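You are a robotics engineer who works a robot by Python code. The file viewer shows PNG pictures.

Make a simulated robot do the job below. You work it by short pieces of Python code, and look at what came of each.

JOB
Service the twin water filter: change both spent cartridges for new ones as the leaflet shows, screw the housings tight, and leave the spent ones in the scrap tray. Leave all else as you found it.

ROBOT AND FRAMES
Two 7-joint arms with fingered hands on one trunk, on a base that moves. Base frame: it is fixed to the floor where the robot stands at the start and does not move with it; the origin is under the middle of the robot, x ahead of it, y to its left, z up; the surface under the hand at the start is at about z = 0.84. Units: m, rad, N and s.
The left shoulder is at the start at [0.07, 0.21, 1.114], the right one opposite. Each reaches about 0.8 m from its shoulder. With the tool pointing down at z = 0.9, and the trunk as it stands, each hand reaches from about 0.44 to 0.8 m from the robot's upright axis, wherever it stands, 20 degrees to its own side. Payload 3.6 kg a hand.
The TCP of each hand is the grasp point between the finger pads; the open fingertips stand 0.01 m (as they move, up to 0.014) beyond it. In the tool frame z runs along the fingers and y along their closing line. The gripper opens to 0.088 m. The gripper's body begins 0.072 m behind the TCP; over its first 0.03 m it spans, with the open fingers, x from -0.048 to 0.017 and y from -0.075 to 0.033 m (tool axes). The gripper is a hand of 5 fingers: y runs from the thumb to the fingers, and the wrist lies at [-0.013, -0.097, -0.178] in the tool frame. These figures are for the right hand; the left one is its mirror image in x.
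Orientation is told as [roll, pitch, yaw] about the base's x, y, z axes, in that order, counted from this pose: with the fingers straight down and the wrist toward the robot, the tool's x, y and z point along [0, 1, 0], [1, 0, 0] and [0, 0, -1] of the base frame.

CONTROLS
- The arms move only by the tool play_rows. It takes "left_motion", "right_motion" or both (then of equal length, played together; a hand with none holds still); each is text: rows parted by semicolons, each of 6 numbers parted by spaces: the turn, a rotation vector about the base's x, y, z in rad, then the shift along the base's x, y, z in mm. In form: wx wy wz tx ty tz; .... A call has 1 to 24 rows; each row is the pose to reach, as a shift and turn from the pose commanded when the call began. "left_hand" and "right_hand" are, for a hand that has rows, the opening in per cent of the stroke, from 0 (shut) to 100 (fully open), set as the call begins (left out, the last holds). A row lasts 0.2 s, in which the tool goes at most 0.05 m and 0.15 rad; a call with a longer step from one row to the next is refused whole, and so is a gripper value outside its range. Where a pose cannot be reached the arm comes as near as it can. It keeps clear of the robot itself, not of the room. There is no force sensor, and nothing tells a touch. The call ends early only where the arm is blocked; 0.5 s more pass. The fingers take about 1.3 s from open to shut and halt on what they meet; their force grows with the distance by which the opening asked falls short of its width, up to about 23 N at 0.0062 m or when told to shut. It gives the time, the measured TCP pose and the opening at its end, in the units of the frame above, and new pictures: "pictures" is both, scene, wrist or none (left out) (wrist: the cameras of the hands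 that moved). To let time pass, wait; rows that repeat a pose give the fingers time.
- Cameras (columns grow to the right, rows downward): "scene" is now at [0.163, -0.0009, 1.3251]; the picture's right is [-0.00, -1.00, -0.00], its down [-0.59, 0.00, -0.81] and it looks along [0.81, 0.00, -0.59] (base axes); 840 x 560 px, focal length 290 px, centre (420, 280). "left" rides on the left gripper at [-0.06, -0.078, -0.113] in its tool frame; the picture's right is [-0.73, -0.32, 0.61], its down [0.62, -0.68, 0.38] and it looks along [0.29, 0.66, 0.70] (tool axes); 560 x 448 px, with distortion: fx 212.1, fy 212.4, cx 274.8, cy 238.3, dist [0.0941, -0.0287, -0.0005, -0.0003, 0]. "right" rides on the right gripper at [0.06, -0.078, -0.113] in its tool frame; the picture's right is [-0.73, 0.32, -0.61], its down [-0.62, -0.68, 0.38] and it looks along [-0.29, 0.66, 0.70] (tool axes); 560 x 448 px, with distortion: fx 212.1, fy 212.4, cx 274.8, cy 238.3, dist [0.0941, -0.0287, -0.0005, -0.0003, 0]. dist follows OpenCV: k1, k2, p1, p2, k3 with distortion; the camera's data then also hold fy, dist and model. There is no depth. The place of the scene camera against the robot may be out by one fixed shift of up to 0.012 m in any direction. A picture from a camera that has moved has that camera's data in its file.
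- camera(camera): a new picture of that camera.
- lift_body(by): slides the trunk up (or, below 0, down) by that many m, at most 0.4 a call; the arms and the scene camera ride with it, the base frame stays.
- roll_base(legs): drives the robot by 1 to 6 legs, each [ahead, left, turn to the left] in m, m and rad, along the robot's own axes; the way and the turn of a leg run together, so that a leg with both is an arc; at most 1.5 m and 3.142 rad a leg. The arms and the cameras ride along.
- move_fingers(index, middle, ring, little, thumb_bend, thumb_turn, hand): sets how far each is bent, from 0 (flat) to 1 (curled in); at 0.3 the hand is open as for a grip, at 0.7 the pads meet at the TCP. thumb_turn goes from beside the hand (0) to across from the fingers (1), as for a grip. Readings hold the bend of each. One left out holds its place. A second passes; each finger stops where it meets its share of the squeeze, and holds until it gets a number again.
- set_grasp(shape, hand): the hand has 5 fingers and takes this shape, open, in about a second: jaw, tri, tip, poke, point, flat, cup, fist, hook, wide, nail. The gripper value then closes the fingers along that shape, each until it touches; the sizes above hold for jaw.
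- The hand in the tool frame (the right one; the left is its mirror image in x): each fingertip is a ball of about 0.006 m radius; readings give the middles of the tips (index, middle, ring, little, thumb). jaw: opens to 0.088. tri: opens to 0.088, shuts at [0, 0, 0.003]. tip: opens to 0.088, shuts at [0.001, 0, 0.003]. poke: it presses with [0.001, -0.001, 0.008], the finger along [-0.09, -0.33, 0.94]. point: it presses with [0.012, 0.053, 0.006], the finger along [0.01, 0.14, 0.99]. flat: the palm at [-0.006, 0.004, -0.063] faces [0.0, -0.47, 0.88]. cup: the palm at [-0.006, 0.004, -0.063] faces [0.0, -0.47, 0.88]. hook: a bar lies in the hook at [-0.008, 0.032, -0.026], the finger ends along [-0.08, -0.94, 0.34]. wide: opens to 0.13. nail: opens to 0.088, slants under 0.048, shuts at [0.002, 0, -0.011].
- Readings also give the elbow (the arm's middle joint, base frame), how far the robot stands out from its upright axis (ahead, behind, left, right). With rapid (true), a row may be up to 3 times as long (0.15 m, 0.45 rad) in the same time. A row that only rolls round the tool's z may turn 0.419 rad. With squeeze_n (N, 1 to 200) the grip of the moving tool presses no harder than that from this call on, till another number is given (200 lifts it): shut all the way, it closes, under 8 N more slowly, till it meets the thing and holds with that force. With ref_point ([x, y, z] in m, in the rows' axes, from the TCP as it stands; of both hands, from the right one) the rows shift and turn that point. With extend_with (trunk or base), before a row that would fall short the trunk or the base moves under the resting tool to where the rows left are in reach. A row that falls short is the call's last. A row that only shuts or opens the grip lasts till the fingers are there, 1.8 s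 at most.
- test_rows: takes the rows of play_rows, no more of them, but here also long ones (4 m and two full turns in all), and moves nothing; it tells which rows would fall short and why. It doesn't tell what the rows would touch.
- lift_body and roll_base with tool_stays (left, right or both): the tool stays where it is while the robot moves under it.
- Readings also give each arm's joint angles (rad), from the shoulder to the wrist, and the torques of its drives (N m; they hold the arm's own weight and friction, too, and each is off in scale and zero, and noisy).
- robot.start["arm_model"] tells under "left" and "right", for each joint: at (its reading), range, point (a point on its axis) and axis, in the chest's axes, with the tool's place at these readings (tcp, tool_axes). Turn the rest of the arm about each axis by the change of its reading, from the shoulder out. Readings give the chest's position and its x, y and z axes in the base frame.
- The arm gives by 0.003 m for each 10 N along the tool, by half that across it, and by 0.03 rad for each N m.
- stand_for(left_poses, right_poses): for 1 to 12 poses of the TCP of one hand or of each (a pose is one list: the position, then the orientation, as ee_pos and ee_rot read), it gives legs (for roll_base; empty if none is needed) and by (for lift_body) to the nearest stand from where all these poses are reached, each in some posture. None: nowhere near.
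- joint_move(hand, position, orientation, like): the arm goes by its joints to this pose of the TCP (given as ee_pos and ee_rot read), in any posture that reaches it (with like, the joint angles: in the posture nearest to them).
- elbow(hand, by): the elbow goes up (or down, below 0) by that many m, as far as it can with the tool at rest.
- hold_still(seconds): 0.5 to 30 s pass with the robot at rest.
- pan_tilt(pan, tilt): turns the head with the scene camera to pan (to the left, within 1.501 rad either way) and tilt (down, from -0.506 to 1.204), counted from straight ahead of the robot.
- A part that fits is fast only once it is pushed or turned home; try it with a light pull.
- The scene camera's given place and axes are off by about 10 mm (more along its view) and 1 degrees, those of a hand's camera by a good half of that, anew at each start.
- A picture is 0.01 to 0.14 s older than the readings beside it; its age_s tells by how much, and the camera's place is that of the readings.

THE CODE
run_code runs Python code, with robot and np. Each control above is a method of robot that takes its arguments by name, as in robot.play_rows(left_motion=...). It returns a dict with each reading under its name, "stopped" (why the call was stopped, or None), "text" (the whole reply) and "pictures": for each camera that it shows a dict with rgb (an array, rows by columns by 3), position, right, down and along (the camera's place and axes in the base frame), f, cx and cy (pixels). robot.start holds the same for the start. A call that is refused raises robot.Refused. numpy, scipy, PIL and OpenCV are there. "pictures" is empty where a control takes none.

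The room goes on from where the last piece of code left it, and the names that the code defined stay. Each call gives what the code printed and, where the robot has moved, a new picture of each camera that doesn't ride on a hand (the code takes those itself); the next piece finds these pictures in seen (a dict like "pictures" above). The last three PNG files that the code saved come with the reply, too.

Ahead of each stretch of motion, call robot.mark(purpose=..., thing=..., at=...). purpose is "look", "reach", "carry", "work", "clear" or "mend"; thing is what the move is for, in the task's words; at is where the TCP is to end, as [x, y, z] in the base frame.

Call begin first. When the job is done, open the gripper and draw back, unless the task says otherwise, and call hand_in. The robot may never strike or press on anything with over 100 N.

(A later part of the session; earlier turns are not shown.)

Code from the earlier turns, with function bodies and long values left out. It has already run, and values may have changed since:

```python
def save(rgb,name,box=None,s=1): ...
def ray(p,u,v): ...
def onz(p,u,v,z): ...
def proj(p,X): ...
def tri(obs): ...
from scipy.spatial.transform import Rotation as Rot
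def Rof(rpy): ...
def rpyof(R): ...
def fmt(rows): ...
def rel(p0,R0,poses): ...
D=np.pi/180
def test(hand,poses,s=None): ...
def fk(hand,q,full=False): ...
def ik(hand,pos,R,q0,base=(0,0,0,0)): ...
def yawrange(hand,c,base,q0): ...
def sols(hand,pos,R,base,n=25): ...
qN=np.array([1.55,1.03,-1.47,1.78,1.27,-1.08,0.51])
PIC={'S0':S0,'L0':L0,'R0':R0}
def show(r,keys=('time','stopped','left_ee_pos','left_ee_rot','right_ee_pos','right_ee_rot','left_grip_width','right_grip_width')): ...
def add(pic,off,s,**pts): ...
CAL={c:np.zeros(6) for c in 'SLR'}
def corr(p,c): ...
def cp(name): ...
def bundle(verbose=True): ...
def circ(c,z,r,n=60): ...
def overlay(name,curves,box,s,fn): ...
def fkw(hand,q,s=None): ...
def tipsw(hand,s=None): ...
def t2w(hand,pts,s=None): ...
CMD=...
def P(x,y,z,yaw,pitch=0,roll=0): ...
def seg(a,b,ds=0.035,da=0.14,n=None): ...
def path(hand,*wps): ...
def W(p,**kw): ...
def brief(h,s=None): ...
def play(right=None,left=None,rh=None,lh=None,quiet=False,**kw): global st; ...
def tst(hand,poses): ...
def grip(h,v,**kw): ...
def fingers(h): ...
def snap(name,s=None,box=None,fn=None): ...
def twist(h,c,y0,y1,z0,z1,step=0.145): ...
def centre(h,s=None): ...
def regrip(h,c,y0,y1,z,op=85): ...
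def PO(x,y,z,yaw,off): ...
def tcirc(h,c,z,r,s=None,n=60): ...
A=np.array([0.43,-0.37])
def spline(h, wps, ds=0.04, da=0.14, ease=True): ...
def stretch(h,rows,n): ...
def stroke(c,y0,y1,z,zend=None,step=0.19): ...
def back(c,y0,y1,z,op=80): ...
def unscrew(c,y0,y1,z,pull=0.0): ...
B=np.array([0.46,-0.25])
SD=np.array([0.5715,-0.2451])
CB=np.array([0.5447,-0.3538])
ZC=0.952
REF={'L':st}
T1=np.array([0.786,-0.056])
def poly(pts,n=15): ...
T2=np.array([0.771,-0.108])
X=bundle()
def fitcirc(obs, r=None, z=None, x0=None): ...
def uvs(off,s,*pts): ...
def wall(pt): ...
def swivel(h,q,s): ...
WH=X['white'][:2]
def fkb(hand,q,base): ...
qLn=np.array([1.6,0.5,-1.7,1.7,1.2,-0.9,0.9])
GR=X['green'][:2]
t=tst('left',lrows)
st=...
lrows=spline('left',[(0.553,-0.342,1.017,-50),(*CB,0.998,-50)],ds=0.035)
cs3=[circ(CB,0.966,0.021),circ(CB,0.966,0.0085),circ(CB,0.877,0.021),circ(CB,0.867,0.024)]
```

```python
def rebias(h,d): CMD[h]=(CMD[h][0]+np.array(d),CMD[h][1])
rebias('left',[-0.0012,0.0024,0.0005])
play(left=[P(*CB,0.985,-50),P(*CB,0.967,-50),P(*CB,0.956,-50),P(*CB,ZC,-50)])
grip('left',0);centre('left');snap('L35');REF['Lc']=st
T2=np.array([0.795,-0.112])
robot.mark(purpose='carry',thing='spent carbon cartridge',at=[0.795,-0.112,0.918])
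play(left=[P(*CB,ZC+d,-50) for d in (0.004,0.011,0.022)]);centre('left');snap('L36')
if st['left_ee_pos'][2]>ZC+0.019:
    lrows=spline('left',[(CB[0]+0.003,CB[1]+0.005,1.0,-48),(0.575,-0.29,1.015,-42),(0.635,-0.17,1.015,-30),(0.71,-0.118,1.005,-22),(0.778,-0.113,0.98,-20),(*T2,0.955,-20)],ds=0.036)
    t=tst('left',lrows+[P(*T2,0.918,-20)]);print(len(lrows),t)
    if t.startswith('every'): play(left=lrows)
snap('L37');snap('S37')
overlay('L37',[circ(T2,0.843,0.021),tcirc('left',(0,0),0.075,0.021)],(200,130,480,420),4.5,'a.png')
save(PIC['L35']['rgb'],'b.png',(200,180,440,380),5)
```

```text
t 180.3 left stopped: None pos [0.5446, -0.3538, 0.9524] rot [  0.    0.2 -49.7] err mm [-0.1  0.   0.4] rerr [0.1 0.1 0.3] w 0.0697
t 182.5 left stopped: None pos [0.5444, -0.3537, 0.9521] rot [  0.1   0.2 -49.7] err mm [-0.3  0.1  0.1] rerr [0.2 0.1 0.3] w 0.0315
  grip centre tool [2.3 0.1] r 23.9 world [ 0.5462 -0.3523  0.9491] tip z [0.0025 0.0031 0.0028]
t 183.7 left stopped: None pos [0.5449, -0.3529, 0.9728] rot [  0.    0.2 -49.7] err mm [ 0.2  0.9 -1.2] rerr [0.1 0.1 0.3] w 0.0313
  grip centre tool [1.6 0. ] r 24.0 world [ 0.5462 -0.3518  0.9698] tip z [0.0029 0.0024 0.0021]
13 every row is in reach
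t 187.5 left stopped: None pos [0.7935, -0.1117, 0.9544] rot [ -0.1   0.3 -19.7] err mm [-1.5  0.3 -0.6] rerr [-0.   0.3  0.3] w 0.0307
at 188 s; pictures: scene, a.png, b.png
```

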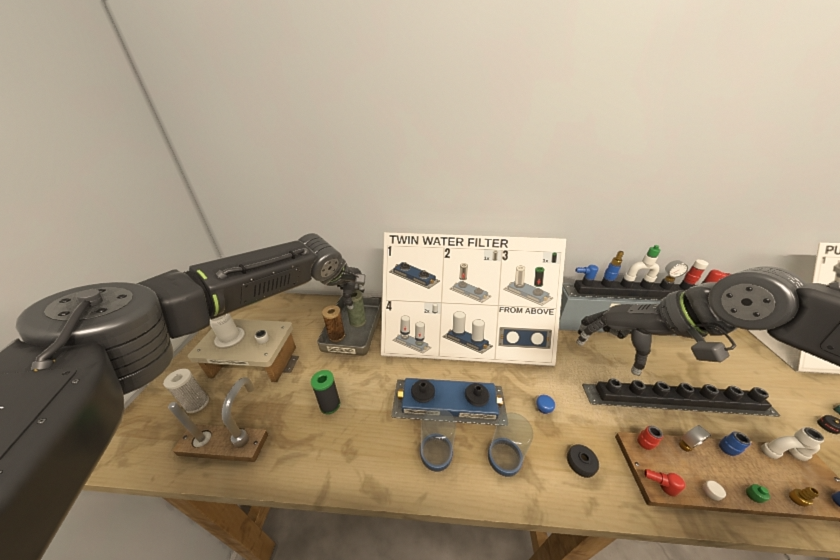

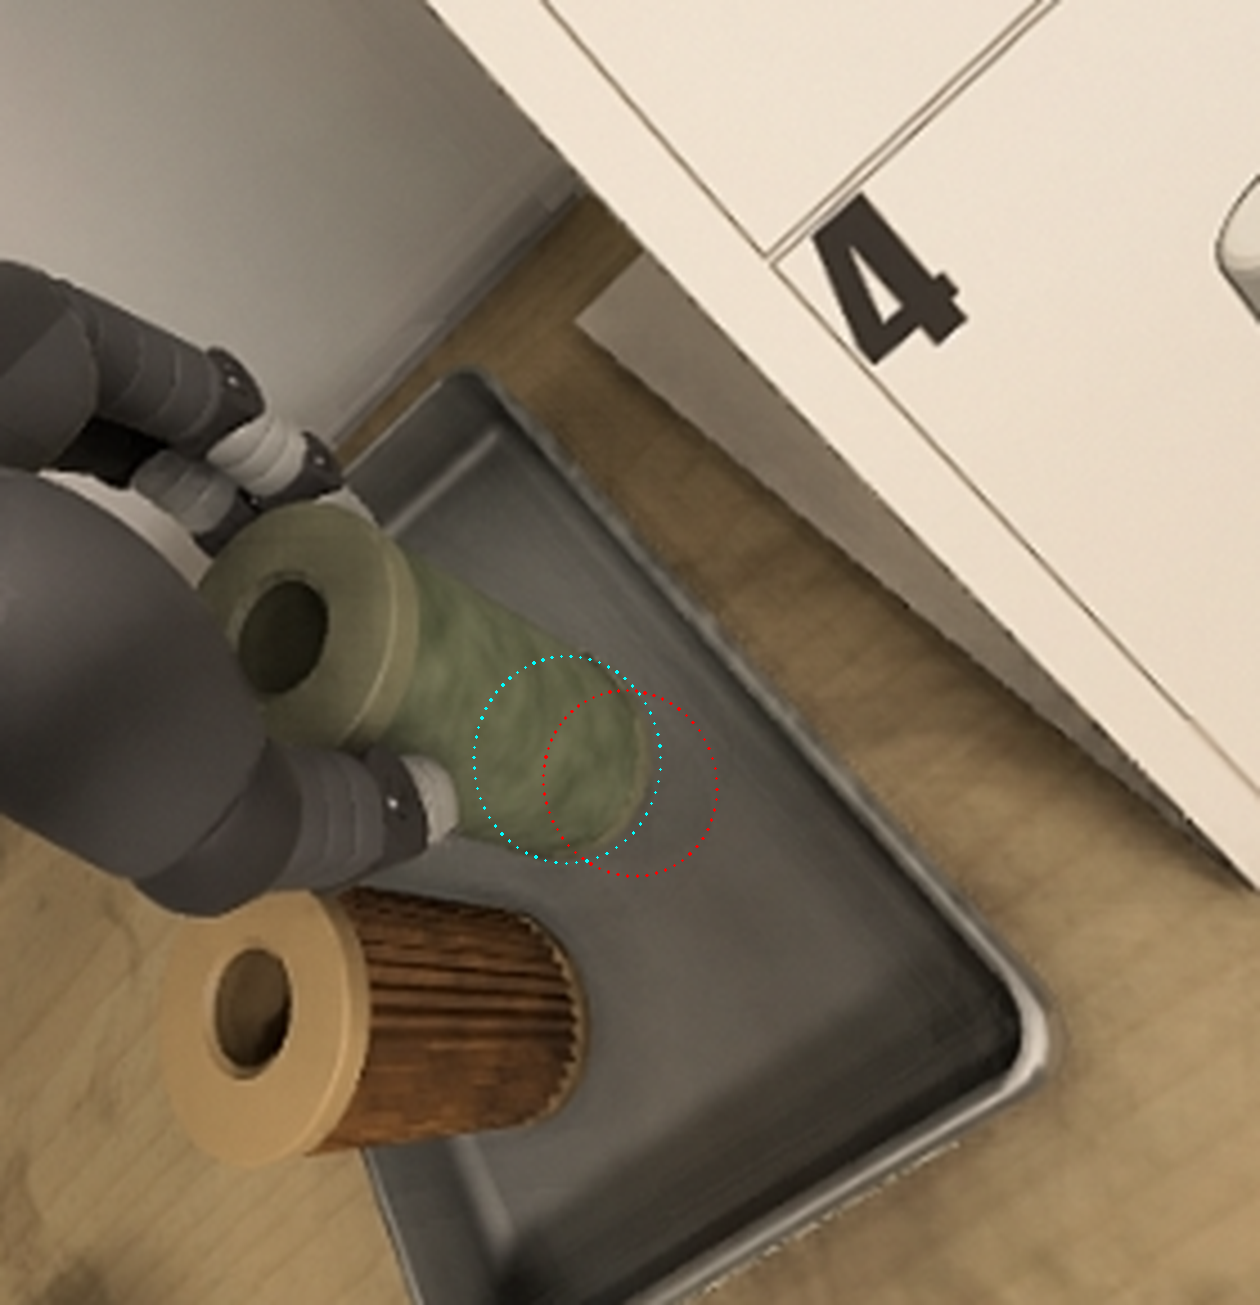

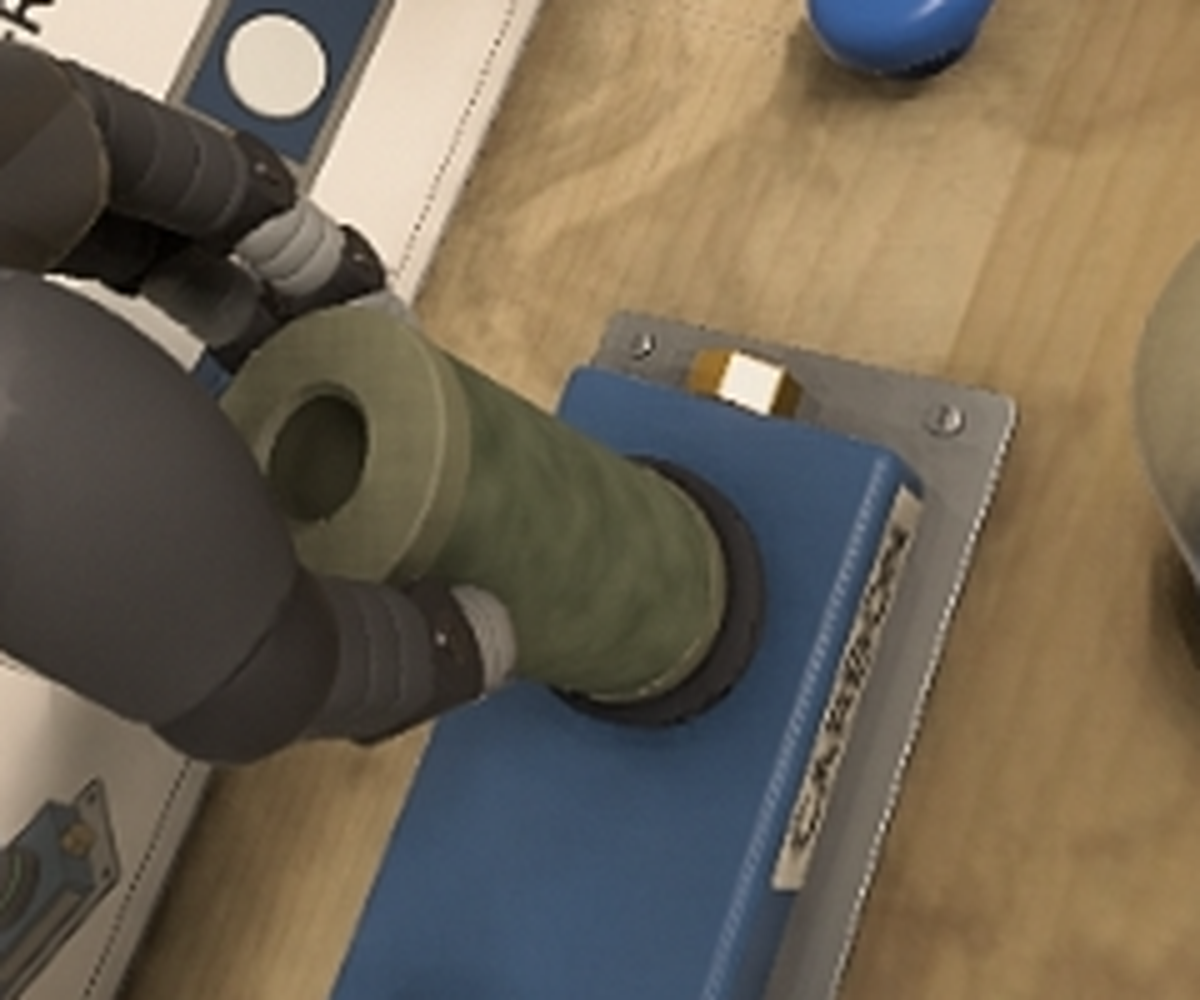

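```python
play(left=[P(*T2,z,-20) for z in (0.94,0.928,0.921,0.9175)]);fingers('left')
robot.mark(purpose='clear',thing='spent carbon cartridge',at=[0.79,-0.11,0.98])
play(left=[P(*T2,0.917,-20)]*3,lh=72)
WH=X['white'][:2].copy()
robot.mark(purpose='reach',thing='new sediment cartridge',at=[float(WH[0]),float(WH[1]),0.915])
lrows=spline('left',[(0.795,-0.112,0.955,-20),(0.775,-0.095,1.0,-23),(0.69,0.02,1.045,-33),(0.645,0.15,1.04,-41)])
t=tst('left',lrows);print(len(lrows),t)
if t.startswith('every') and st['left_grip_width']>0.052: play(left=lrows)
print(st['left_elbow'],'wall',wall(st['left_elbow']))
snap('L38',2.5)
```

```text
t 188.6 left stopped: None pos [0.7949, -0.1132, 0.918] rot [ -0.2   0.3 -19.7] err mm [-0.1 -1.2  0.5] rerr [-0.1  0.3  0.3] w 0.0302
  tips [[-0.0082, 0.022, 0.0026], [0.0069, 0.0232, 0.0031], [0.0207, -0.0042, -0.0554], [0.0311, -0.0045, -0.0588], [-0.0013, -0.0237, 0.0018]] bend [0.55, 0.54, 1.0, 1.0, 0.55, 1.0] 
  q [1.442, 0.414, -1.742, 0.962, 1.272, -0.737, 0.552] tq [13.75, 1.53, 5.13, -1.11, -0.03, 0.33, -0.04]
t 190.4 left stopped: None pos [0.7951, -0.1127, 0.9174] rot [ -0.1   0.3 -19.7] err mm [ 0.1 -0.7  0.4] rerr [-0.   0.3  0.3] w 0.0646
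11 every row is in reach
t 193.1 left stopped: None pos [0.6455, 0.1515, 1.0396] rot [ -0.1  -0.2 -40.7] err mm [ 0.5  1.5 -0.4] rerr [-0.2 -0.1  0.3] w 0.0643
[0.3037, 0.3269, 1.2187] wall 0.14187789999999997
at 193 s; pictures: scene, l.png
```

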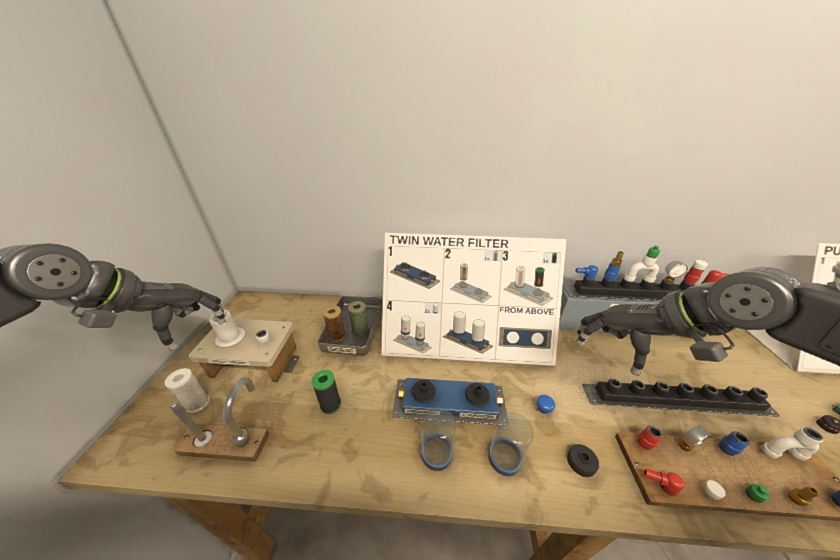

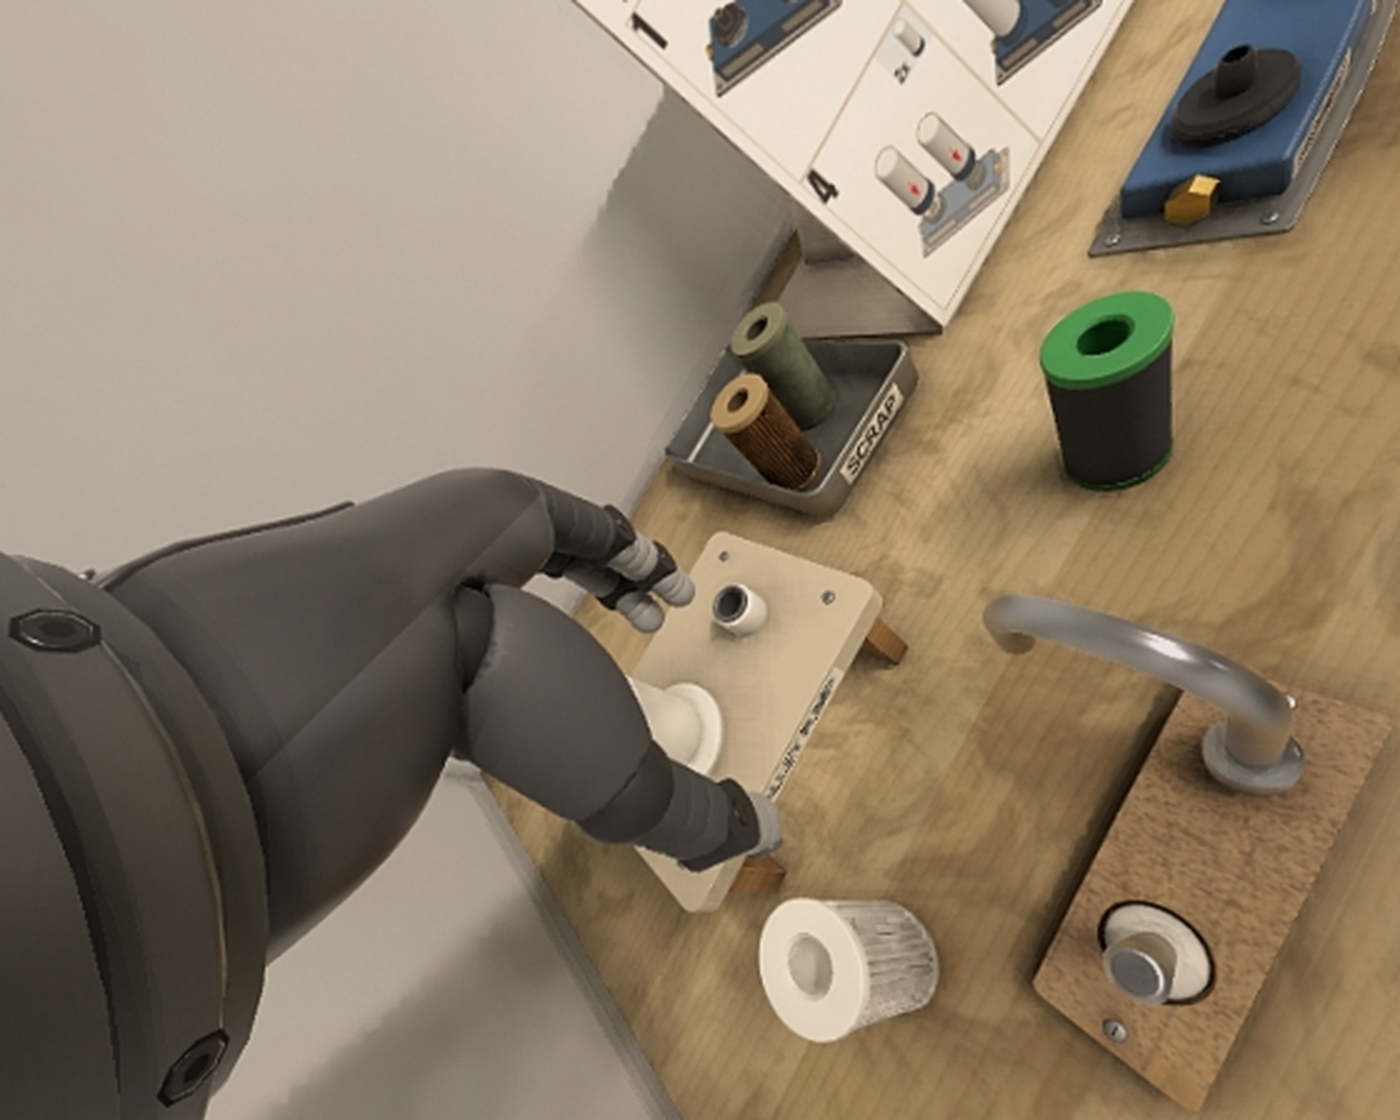

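```python
add('L38',(0,0),2.5,white=(810,966),green=(1104,335),lever=(1135,973),tL=(1114,1030),pFR=(827,597),pBR=(724,556),pump=(732,604),sBL=(1113,240),sFL=(1269,217),lBL=(946,326))
add('L33',(260,150),5,carb=(623,333),sFR=(998,379),sBL=(404,1148),sFL=(714,1379),c1=(303,121),x2=(55,113))
add('L34',(240,200),8,carb=(471,662),sBR=(817,478),sFR=(1265,599),c1=(277,66))
add('S33',(150,290),4,white=(106,352),green=(685,355),carb=(1327,298),sBL=(998,374),sFL=(981,490),sFR=(1413,519),pFR=(460,257),pFL=(192,241),tL=(139,589),tR=(420,610),lever=(86,463),c1=(1447,187),c2=(1546,192))
X=bundle(False);print({k:X[k].round(4) for k in ('white','green','sed','carb','lever')},CAL['L'].round(4))
WH=X['white'][:2].copy();GR=X['green'][:2].copy()
lrows=spline('left',[(WH[0]+0.001,WH[1]-0.015,1.012,-42),(*WH,0.98,-42),(*WH,0.962,-42)],ds=0.03)
t=tst('left',lrows+[P(*WH,0.915,-42)]);print(len(lrows),t)
if t.startswith('every'): play(left=lrows)
print(st['left_elbow'],'wall',wall(st['left_elbow']))
snap('L39')
overlay('L39',[circ(WH,0.929,0.021),circ(WH,0.929,0.0085),circ(WH,0.84,0.021)],(190,150,450,400),5.5,'a.png')
```

```text
{'white': array([0.6403, 0.2294, 0.928 ]), 'green': array([ 0.5912, -0.0492,  0.9289]), 'sed': array([ 0.5709, -0.2449,  0.9662]), 'carb': array([ 0.5445, -0.3536,  0.9664]), 'lever': array([0.5506, 0.1781, 0.9668])} [-0.0016  0.0024 -0.0051  0.0045 -0.0001  0.0034]
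6 every row is in reach
t 194.7 left stopped: None pos [0.6392, 0.2299, 0.9599] rot [ -0.1  -0.1 -41.8] err mm [-1.1  0.5 -2.1] rerr [-0.1 -0.   0.2] w 0.0643
[0.2918, 0.3329, 1.2043] wall 0.13880070000000003
at 195 s; pictures: scene, a.png
```

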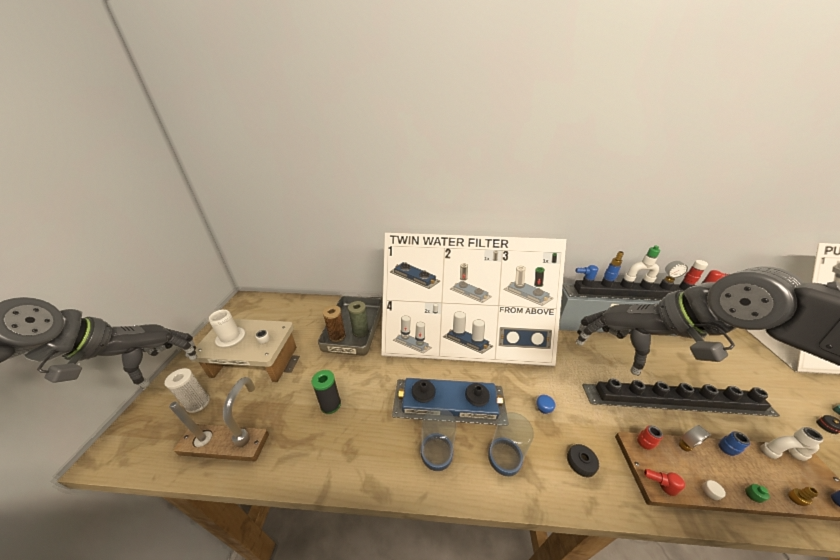

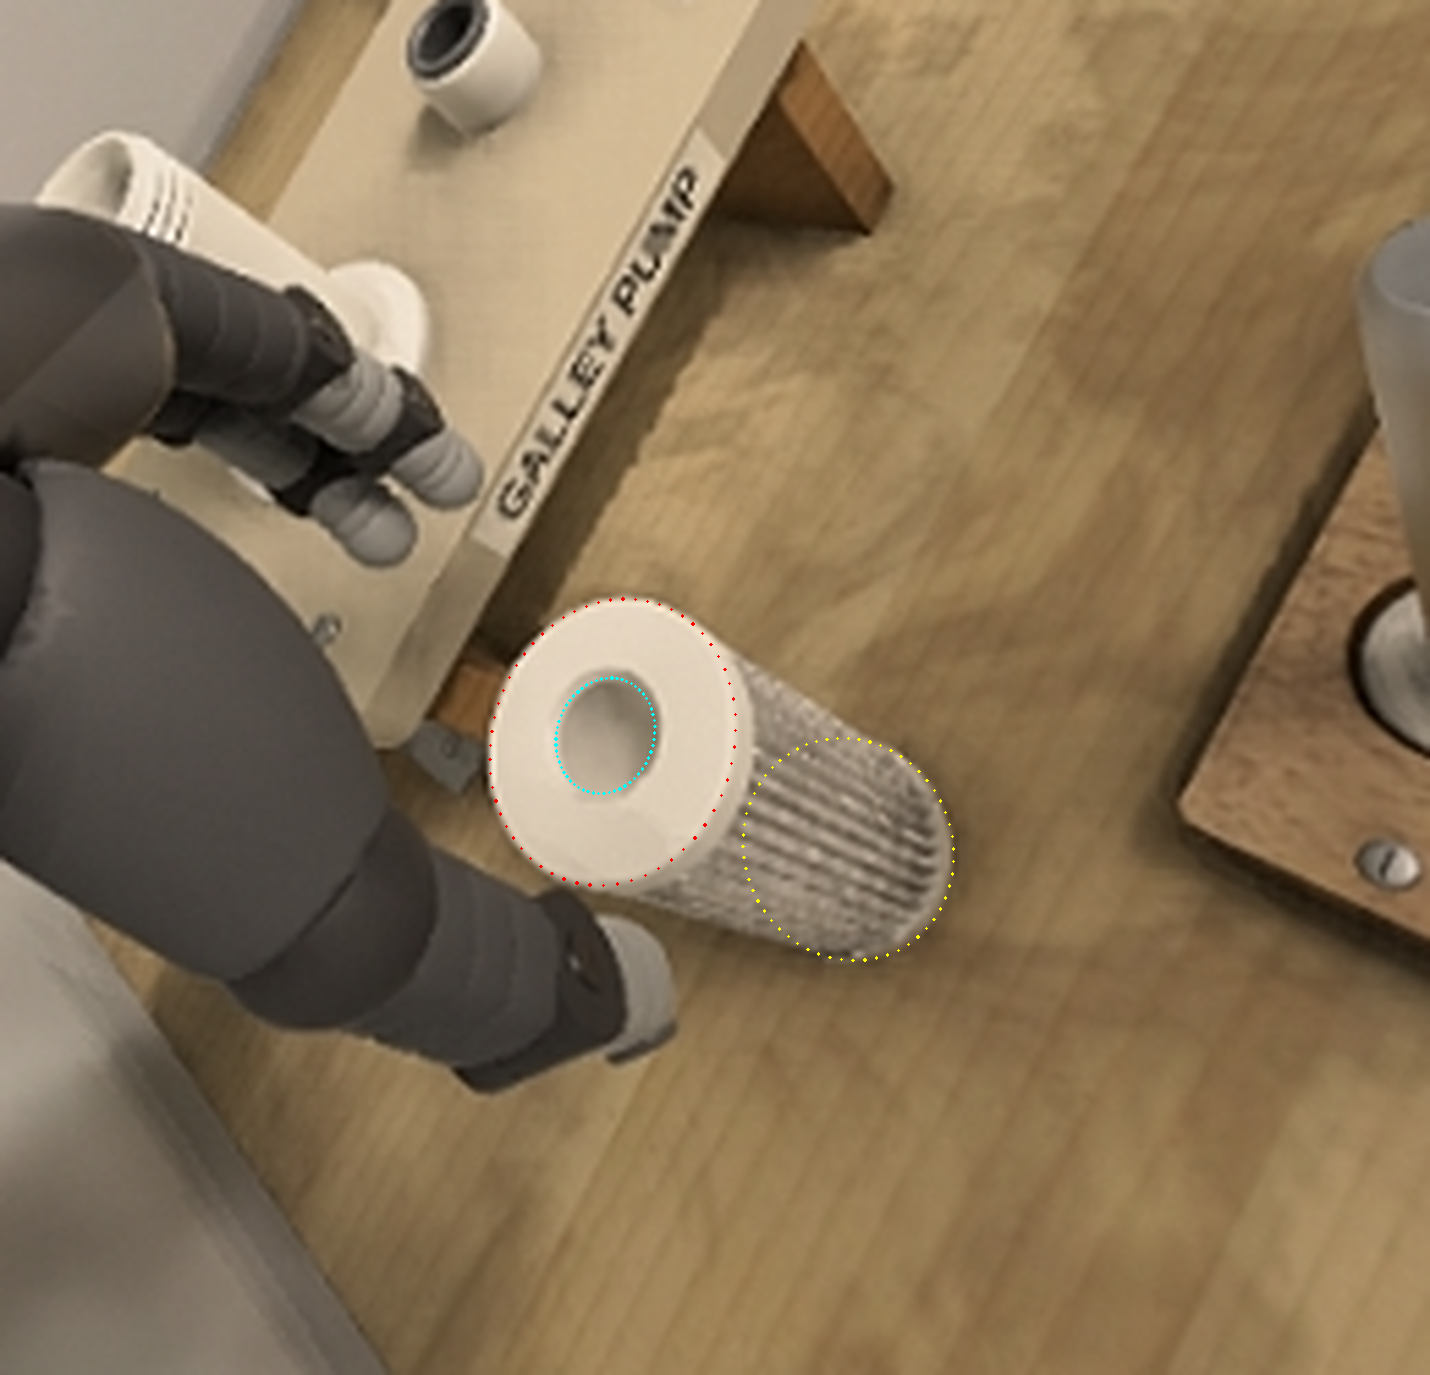

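```python
play(left=[P(*WH,z,-42) for z in (0.945,0.928,0.919,0.9155)])
grip('left',0);centre('left');snap('L40');s40=st
robot.mark(purpose='carry',thing='new sediment cartridge',at=[float(SD[0]),float(SD[1]),ZC])
lrows=spline('left',[(WH[0],WH[1]-0.001,0.96,-42),(WH[0]-0.002,WH[1]-0.012,1.02,-42),(0.635,0.16,1.065,-43),(0.615,0.02,1.07,-46),(0.585,-0.16,1.045,-49),(SD[0]+0.001,SD[1]+0.008,1.005,-50),(*SD,0.978,-50)],ds=0.038)
t=tst('left',lrows+[P(*SD,ZC,-50)]);print(len(lrows),t)
if t.startswith('every') and 0.025<st['left_grip_width']<0.045: play(left=lrows);centre('left')
snap('L41');snap('S41');snap('R41');s41=st
overlay('L41',[tcirc('left',(0,0),-0.0135,0.021),tcirc('left',(0,0),0.075,0.021),circ(SD,0.877,0.024),circ(SD,0.867,0.024),circ(SD,0.893,0.008)],(230,220,390,350),9,'a.png')
overlay('S41',[tcirc('left',(0,0),0.075,0.021),circ(SD,0.877,0.024),circ(SD,0.893,0.008)],(380,340,500,430),11,'b.png')
save(PIC['R41']['rgb'],'c.png',(0,0,280,224),5)
```

```text
t 196.0 left stopped: None pos [0.6402, 0.2296, 0.9134] rot [ -0.1  -0.1 -41.7] err mm [-0.1  0.2 -2.1] rerr [-0.1 -0.   0.3] w 0.0643
t 198.0 left stopped: None pos [0.6402, 0.2294, 0.9133] rot [ -0.1  -0.1 -41.7] err mm [-0.1 -0.  -2.2] rerr [-0.1 -0.   0.3] w 0.0343
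  grip centre tool [-0.6 -0.9] r 24.8 world [0.6391 0.2296 0.9103] tip z [0.0032 0.0023 0.002 ]
18 every row is in reach
t 202.8 left stopped: None pos [0.5723, -0.2457, 0.9765] rot [  0.1   0.3 -49.4] err mm [ 0.8 -0.6 -1.5] rerr [0.3 0.1 0.6] w 0.0306
  grip centre tool [-0.9 -0.8] r 23.8 world [ 0.5711 -0.2457  0.9735] tip z [0.0035 0.0034 0.0017]
at 203 s; pictures: scene, a.png, b.png, c.png
```

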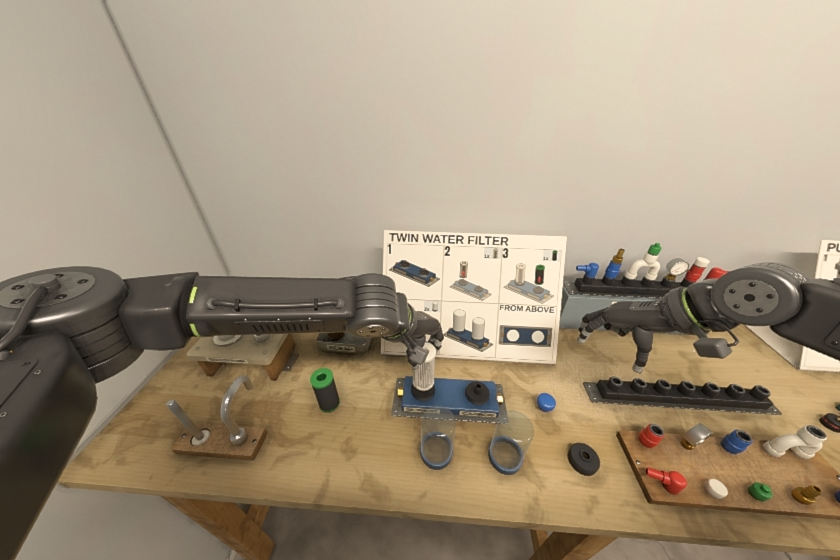

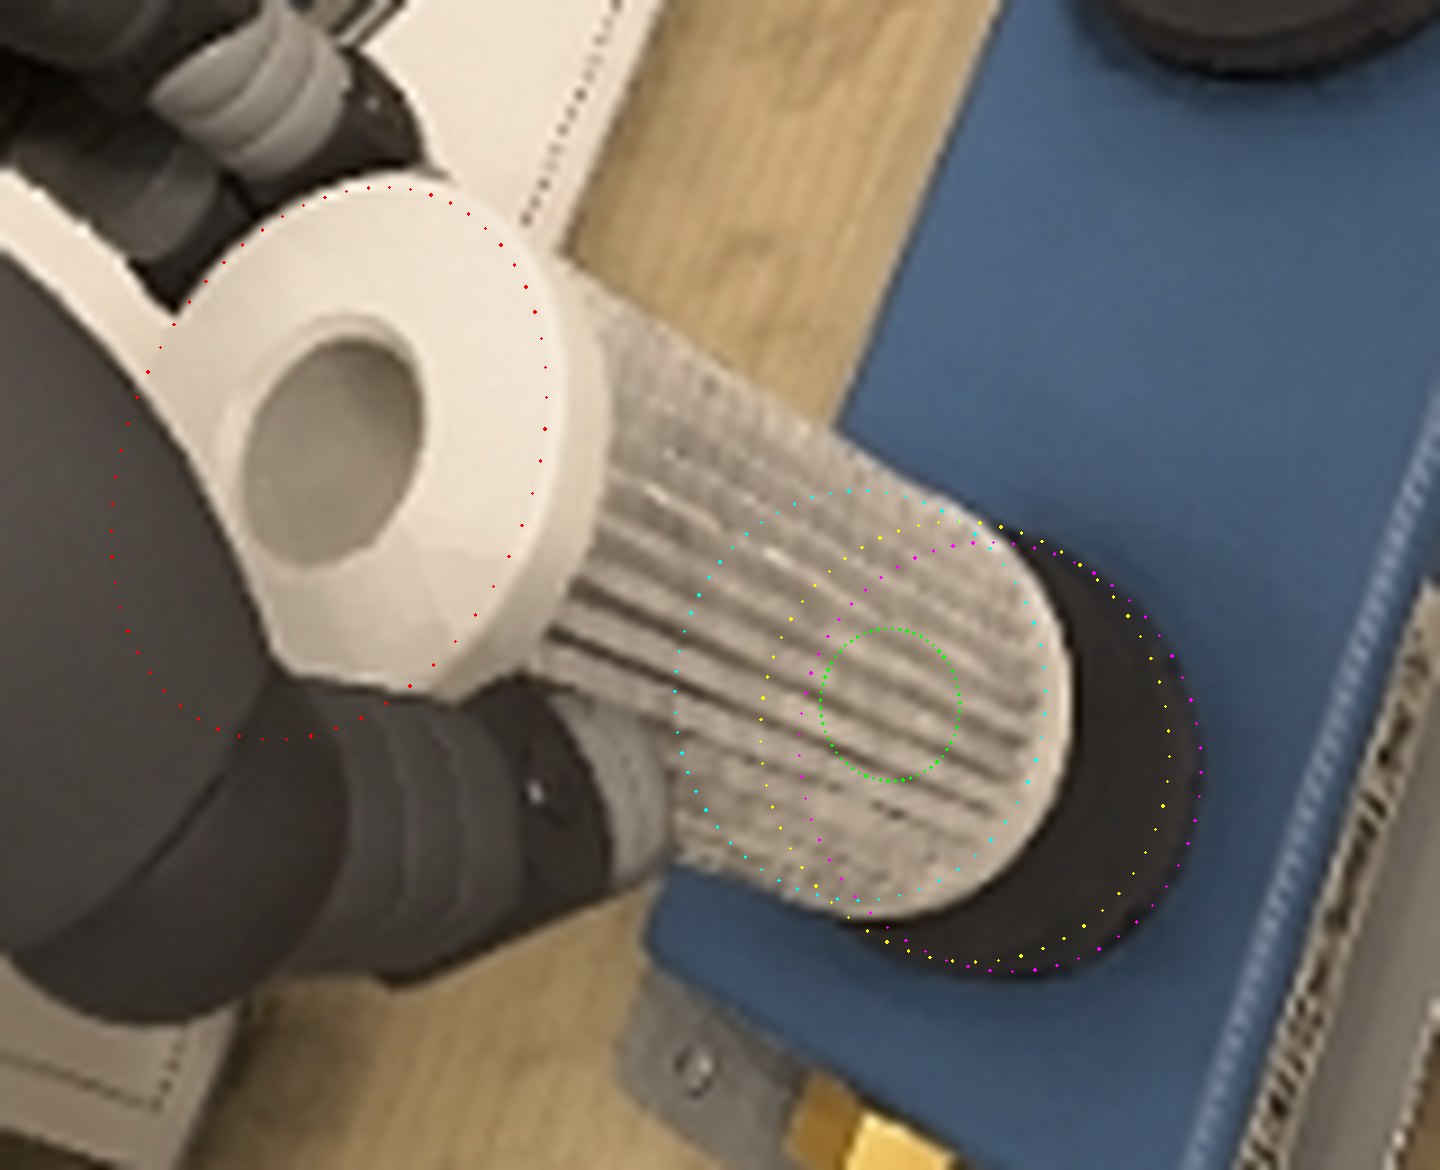

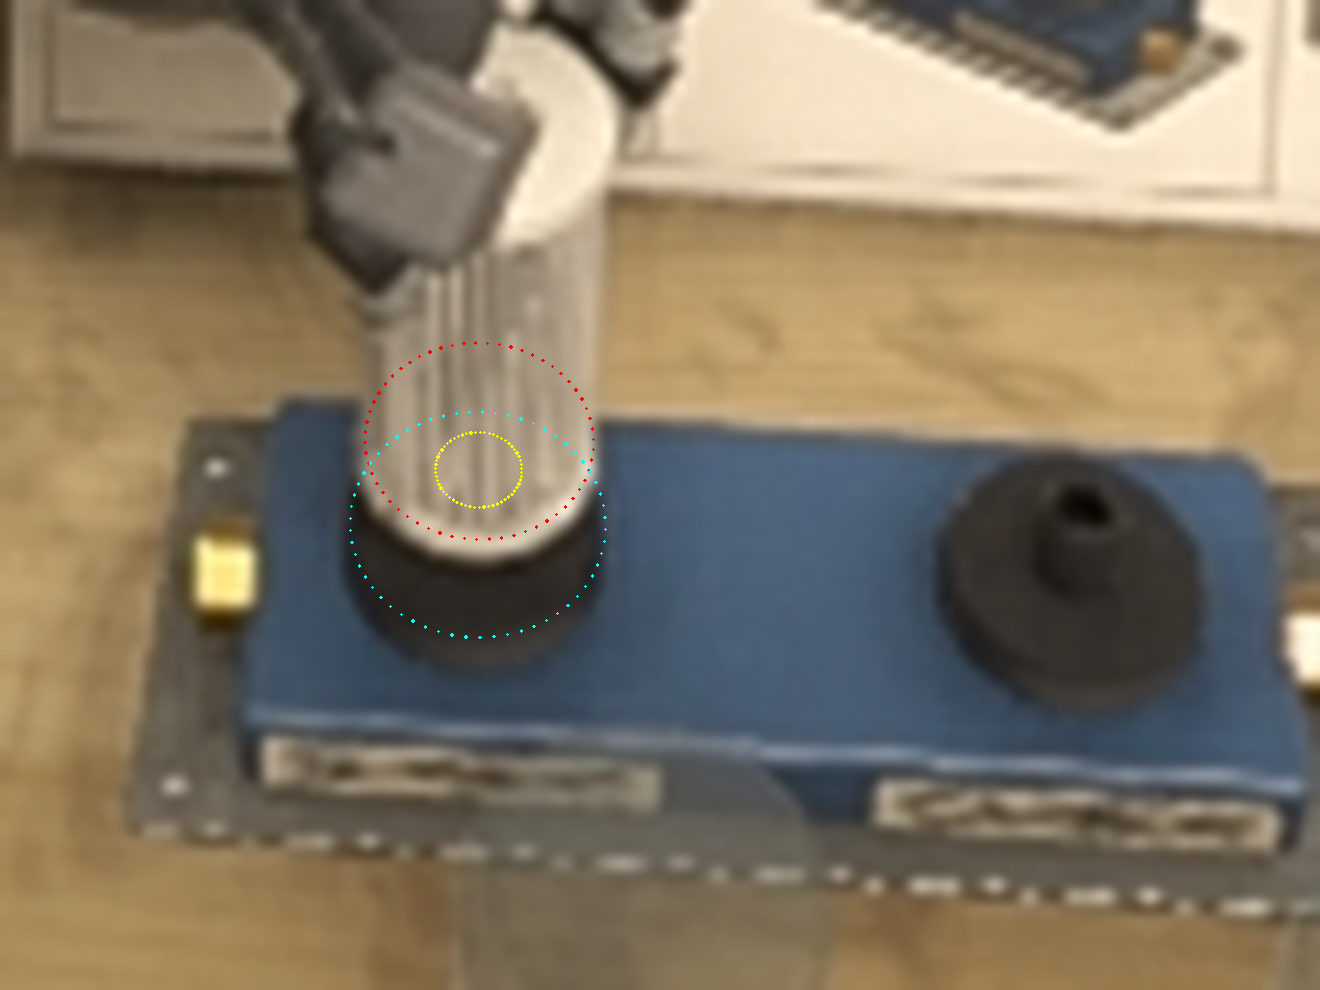

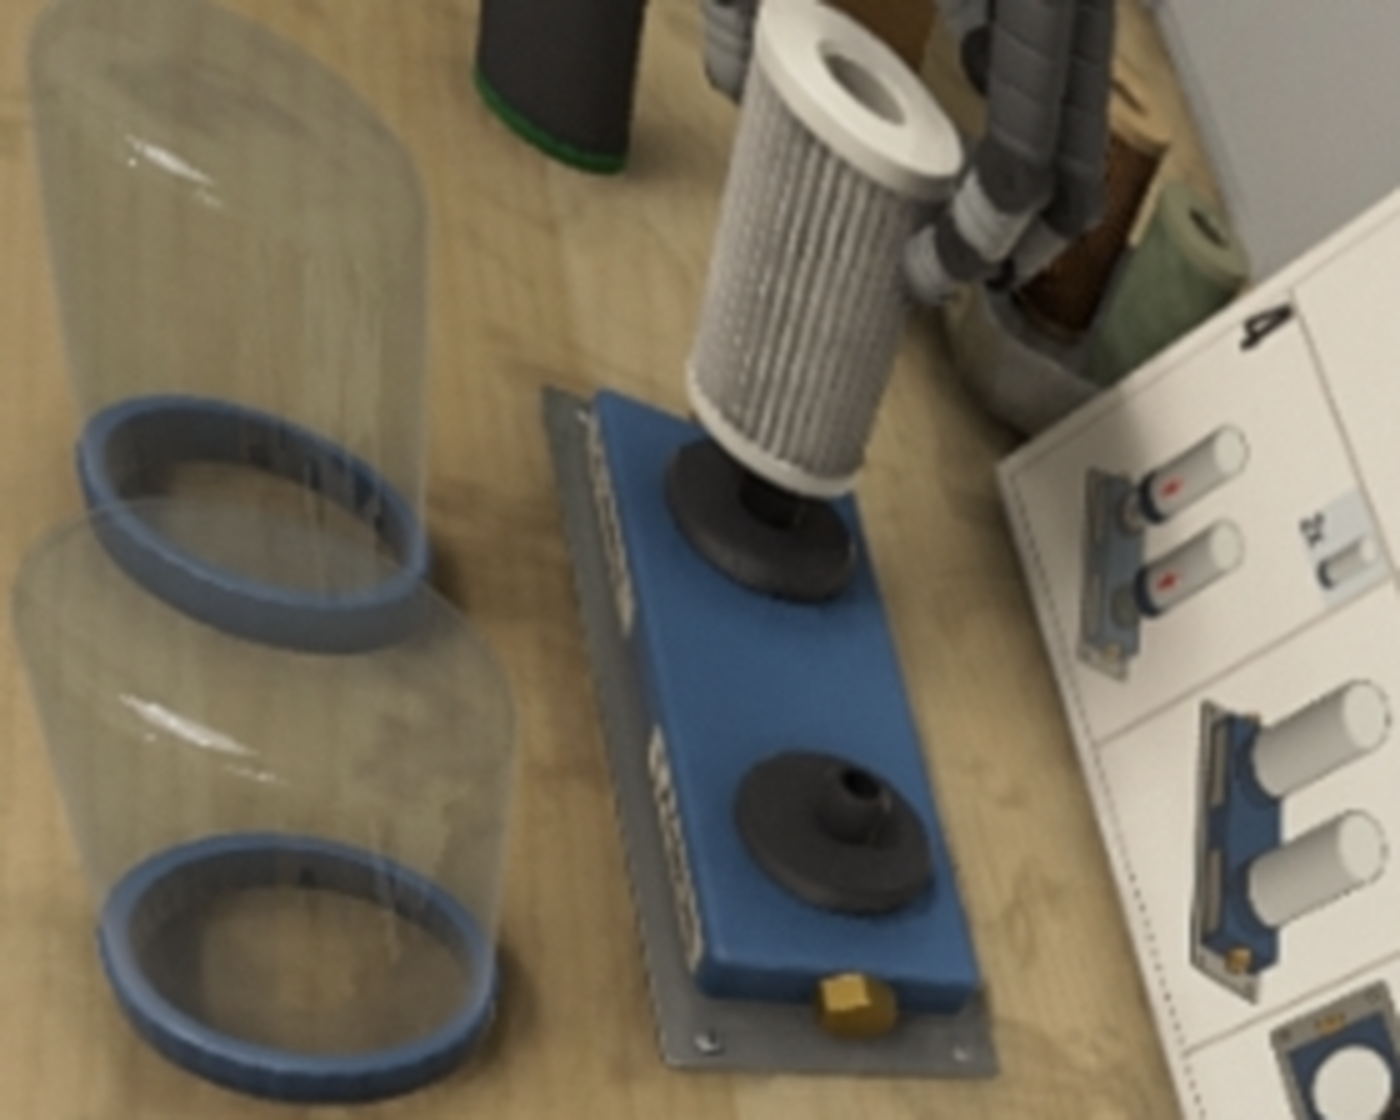

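```python
from scipy.ndimage import map_coordinates,gaussian_filter
def edges(name,c,z,r,half=75,w=3.0,sign=0,n=40,side=None):
    Pp=cp(name);img=gaussian_filter(PIC[name]['rgb'].astype(float),(0.5,0.5,0))
    a0=np.arctan2(Pp['position'][1]-c[1],Pp['position'][0]-c[0])
    lo,hi=(-half,half) if side is None else side
    a=a0+np.linspace(lo,hi,n)*D
    f=lambda a,r: proj(Pp,np.stack([c[0]+r*np.cos(a),c[1]+r*np.sin(a),np.full(len(a),z)],1))
    Q=f(a,r);T=f(a+0.01,r)-f(a-0.01,r);T/=np.linalg.norm(T,axis=1)[:,None];N=np.stack([T[:,1],-T[:,0]],1)
    N*=np.sign(((f(a,r+0.001)-Q)*N).sum(1))[:,None]
    s=np.arange(-w,w+0.01,0.1);out=[]
    for q,nn in zip(Q,N):
        pts=q+s[:,None]*nn-0.5
        v=np.stack([map_coordinates(img[...,k],[pts[:,1],pts[:,0]],order=3,mode='nearest',prefilter=False) for k in range(3)],1)
        g=np.gradient(v,axis=0);m=np.linalg.norm(g,axis=1)
        if sign: m=m*(np.sign(g.sum(1))==sign)
        k=m.argmax()
        if 0<k<len(s)-1: out.append(q+s[k]*nn)
    return np.array(out)
def fitedge(names,c,z,r,freez=False,freer=False,it=2,**kw):
    c=np.array(c[:2],float)
    for i in range(it):
        obs=[(n,edges(n,c,z,r,**kw)) for n in names];obs=[o for o in obs if len(o[1])]
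        c,z,r,rms=fitcirc(obs,r=None if freer else r,z=None if freez else z,x0=[*c]+([z] if freez else [])+([r] if freer else []))
    return c,z,r,rms,[len(o[1]) for o in obs]
zb=s41['left_ee_pos'][2]-0.0735
c0=np.array(s41['left_ee_pos'][:2])+[-0.003,0]
for nm in (['L41'],['S41'],['R41']): print(nm,'foot',fitedge(nm,c0,zb,0.021,sign=-1,half=65),'boss',fitedge(nm,SD,0.867,0.0243,sign=1,half=65))
print('all foot',fitedge(['L41','S41','R41'],c0,zb,0.021,sign=-1,half=65,freez=True,freer=True))
print('all boss',fitedge(['L41','S41','R41'],SD,0.867,0.0243,sign=1,half=65,freez=True,freer=True))
print('ref L29 foot',fitedge(['L29'],SD,0.877,0.021,sign=-1,half=65),'boss',fitedge(['L29'],SD,0.867,0.0243,sign=1,half=65))
print('ref L35 foot',fitedge(['L35'],CB,0.877,0.021,sign=-1,half=65),'boss',fitedge(['L35'],CB,0.867,0.0243,sign=1,half=65))
print('L40 foot',fitedge(['L40'],WH,0.84,0.021,sign=-1,half=65),s40['left_ee_pos'])
```

```text
['L41'] foot (array([ 0.5689, -0.2445]), 0.903, 0.021, np.float64(0.16), [40]) boss (array([ 0.5713, -0.2444]), 0.867, 0.0243, np.float64(0.26), [40])
['S41'] foot (array([ 0.5676, -0.2441]), 0.903, 0.021, np.float64(0.15), [40]) boss (array([ 0.5739, -0.2428]), 0.867, 0.0243, np.float64(1.13), [40])
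['R41'] foot (array([ 0.5677, -0.2475]), 0.903, 0.021, np.float64(0.08), [40]) boss (array([ 0.5697, -0.2485]), 0.867, 0.0243, np.float64(0.28), [40])
all foot (array([ 0.5698, -0.2447]), np.float64(0.9005), np.float64(0.0211), np.float64(0.21), [40, 40, 40])
all boss (array([ 0.5734, -0.2447]), np.float64(0.8642), np.float64(0.0251), np.float64(1.01), [40, 39, 40])
ref L29 foot (array([ 0.5724, -0.2452]), 0.877, 0.021, np.float64(0.13), [40]) boss (array([ 0.5715, -0.2452]), 0.867, 0.0243, np.float64(0.33), [40])
ref L35 foot (array([ 0.5452, -0.3529]), 0.877, 0.021, np.float64(0.14), [40]) boss (array([ 0.5446, -0.3529]), 0.867, 0.0243, np.float64(0.37), [40])
L40 foot (array([0.6367, 0.2292]), 0.84, 0.021, np.float64(0.38), [40]) [0.6402, 0.2294, 0.9133]
at 203 s; pictures: none, as the robot has not moved
```

```python
c=SD+[0.0025,0.0]
play(left=[P(*c,0.975,-50),P(*c,0.971,-50),P(*c,0.966,-50),P(*c,0.961,-50)]);fingers('left')
snap('L42');snap('R42')
if st['left_ee_pos'][2]<0.962:
    c=SD+[0.0018,0.0]
    play(left=[P(*c,0.956,-50),P(*c,0.9525,-50),P(*c,0.9495,-50)]);fingers('left')
snap('L43');snap('R43');snap('S43')
overlay('L43',[circ(SD,0.966,0.021),circ(SD,0.877,0.021),circ(SD,0.867,0.024)],(230,220,390,350),8,'a.png')
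overlay('R43',[circ(SD,0.966,0.021),circ(SD,0.877,0.021),circ(SD,0.867,0.024)],(100,0,230,140),8,'b.png')
```

```text
t 204.0 left stopped: None pos [0.5744, -0.2448, 0.9601] rot [  0.1   0.3 -49.4] err mm [ 0.4  0.3 -0.9] rerr [0.3 0.1 0.6] w 0.0306
  tips [[-0.0076, 0.0221, 0.0035], [0.0064, 0.0219, 0.0034], [0.0215, -0.0029, -0.0552], [0.0309, -0.0047, -0.06], [-0.0002, -0.0246, 0.0017]] bend [0.55, 0.56, 1.0, 1.0, 0.55, 1.0] 
  q [1.559, 0.494, -1.766, 1.836, 1.025, -0.901, 0.855] tq [11.4, 0.99, 7.1, 0.36, -0.14, 0.31, 0.0]
t 204.9 left stopped: None pos [0.574, -0.2449, 0.9514] rot [  0.1  -0.1 -49.5] err mm [0.7 0.2 1.9] rerr [-0.  -0.1  0.5] w 0.0307
  tips [[-0.0076, 0.0234, 0.0034], [0.0064, 0.0219, 0.0034], [0.0215, -0.0029, -0.0552], [0.0309, -0.0047, -0.06], [-0.0002, -0.0246, 0.0017]] bend [0.55, 0.56, 1.0, 1.0, 0.55, 1.0] 
  q [1.538, 0.496, -1.772, 1.834, 0.993, -0.89, 0.867] tq [8.94, 0.69, 4.66, 0.83, 0.41, -0.36, -0.06]
at 205 s; pictures: scene, a.png, b.png
```

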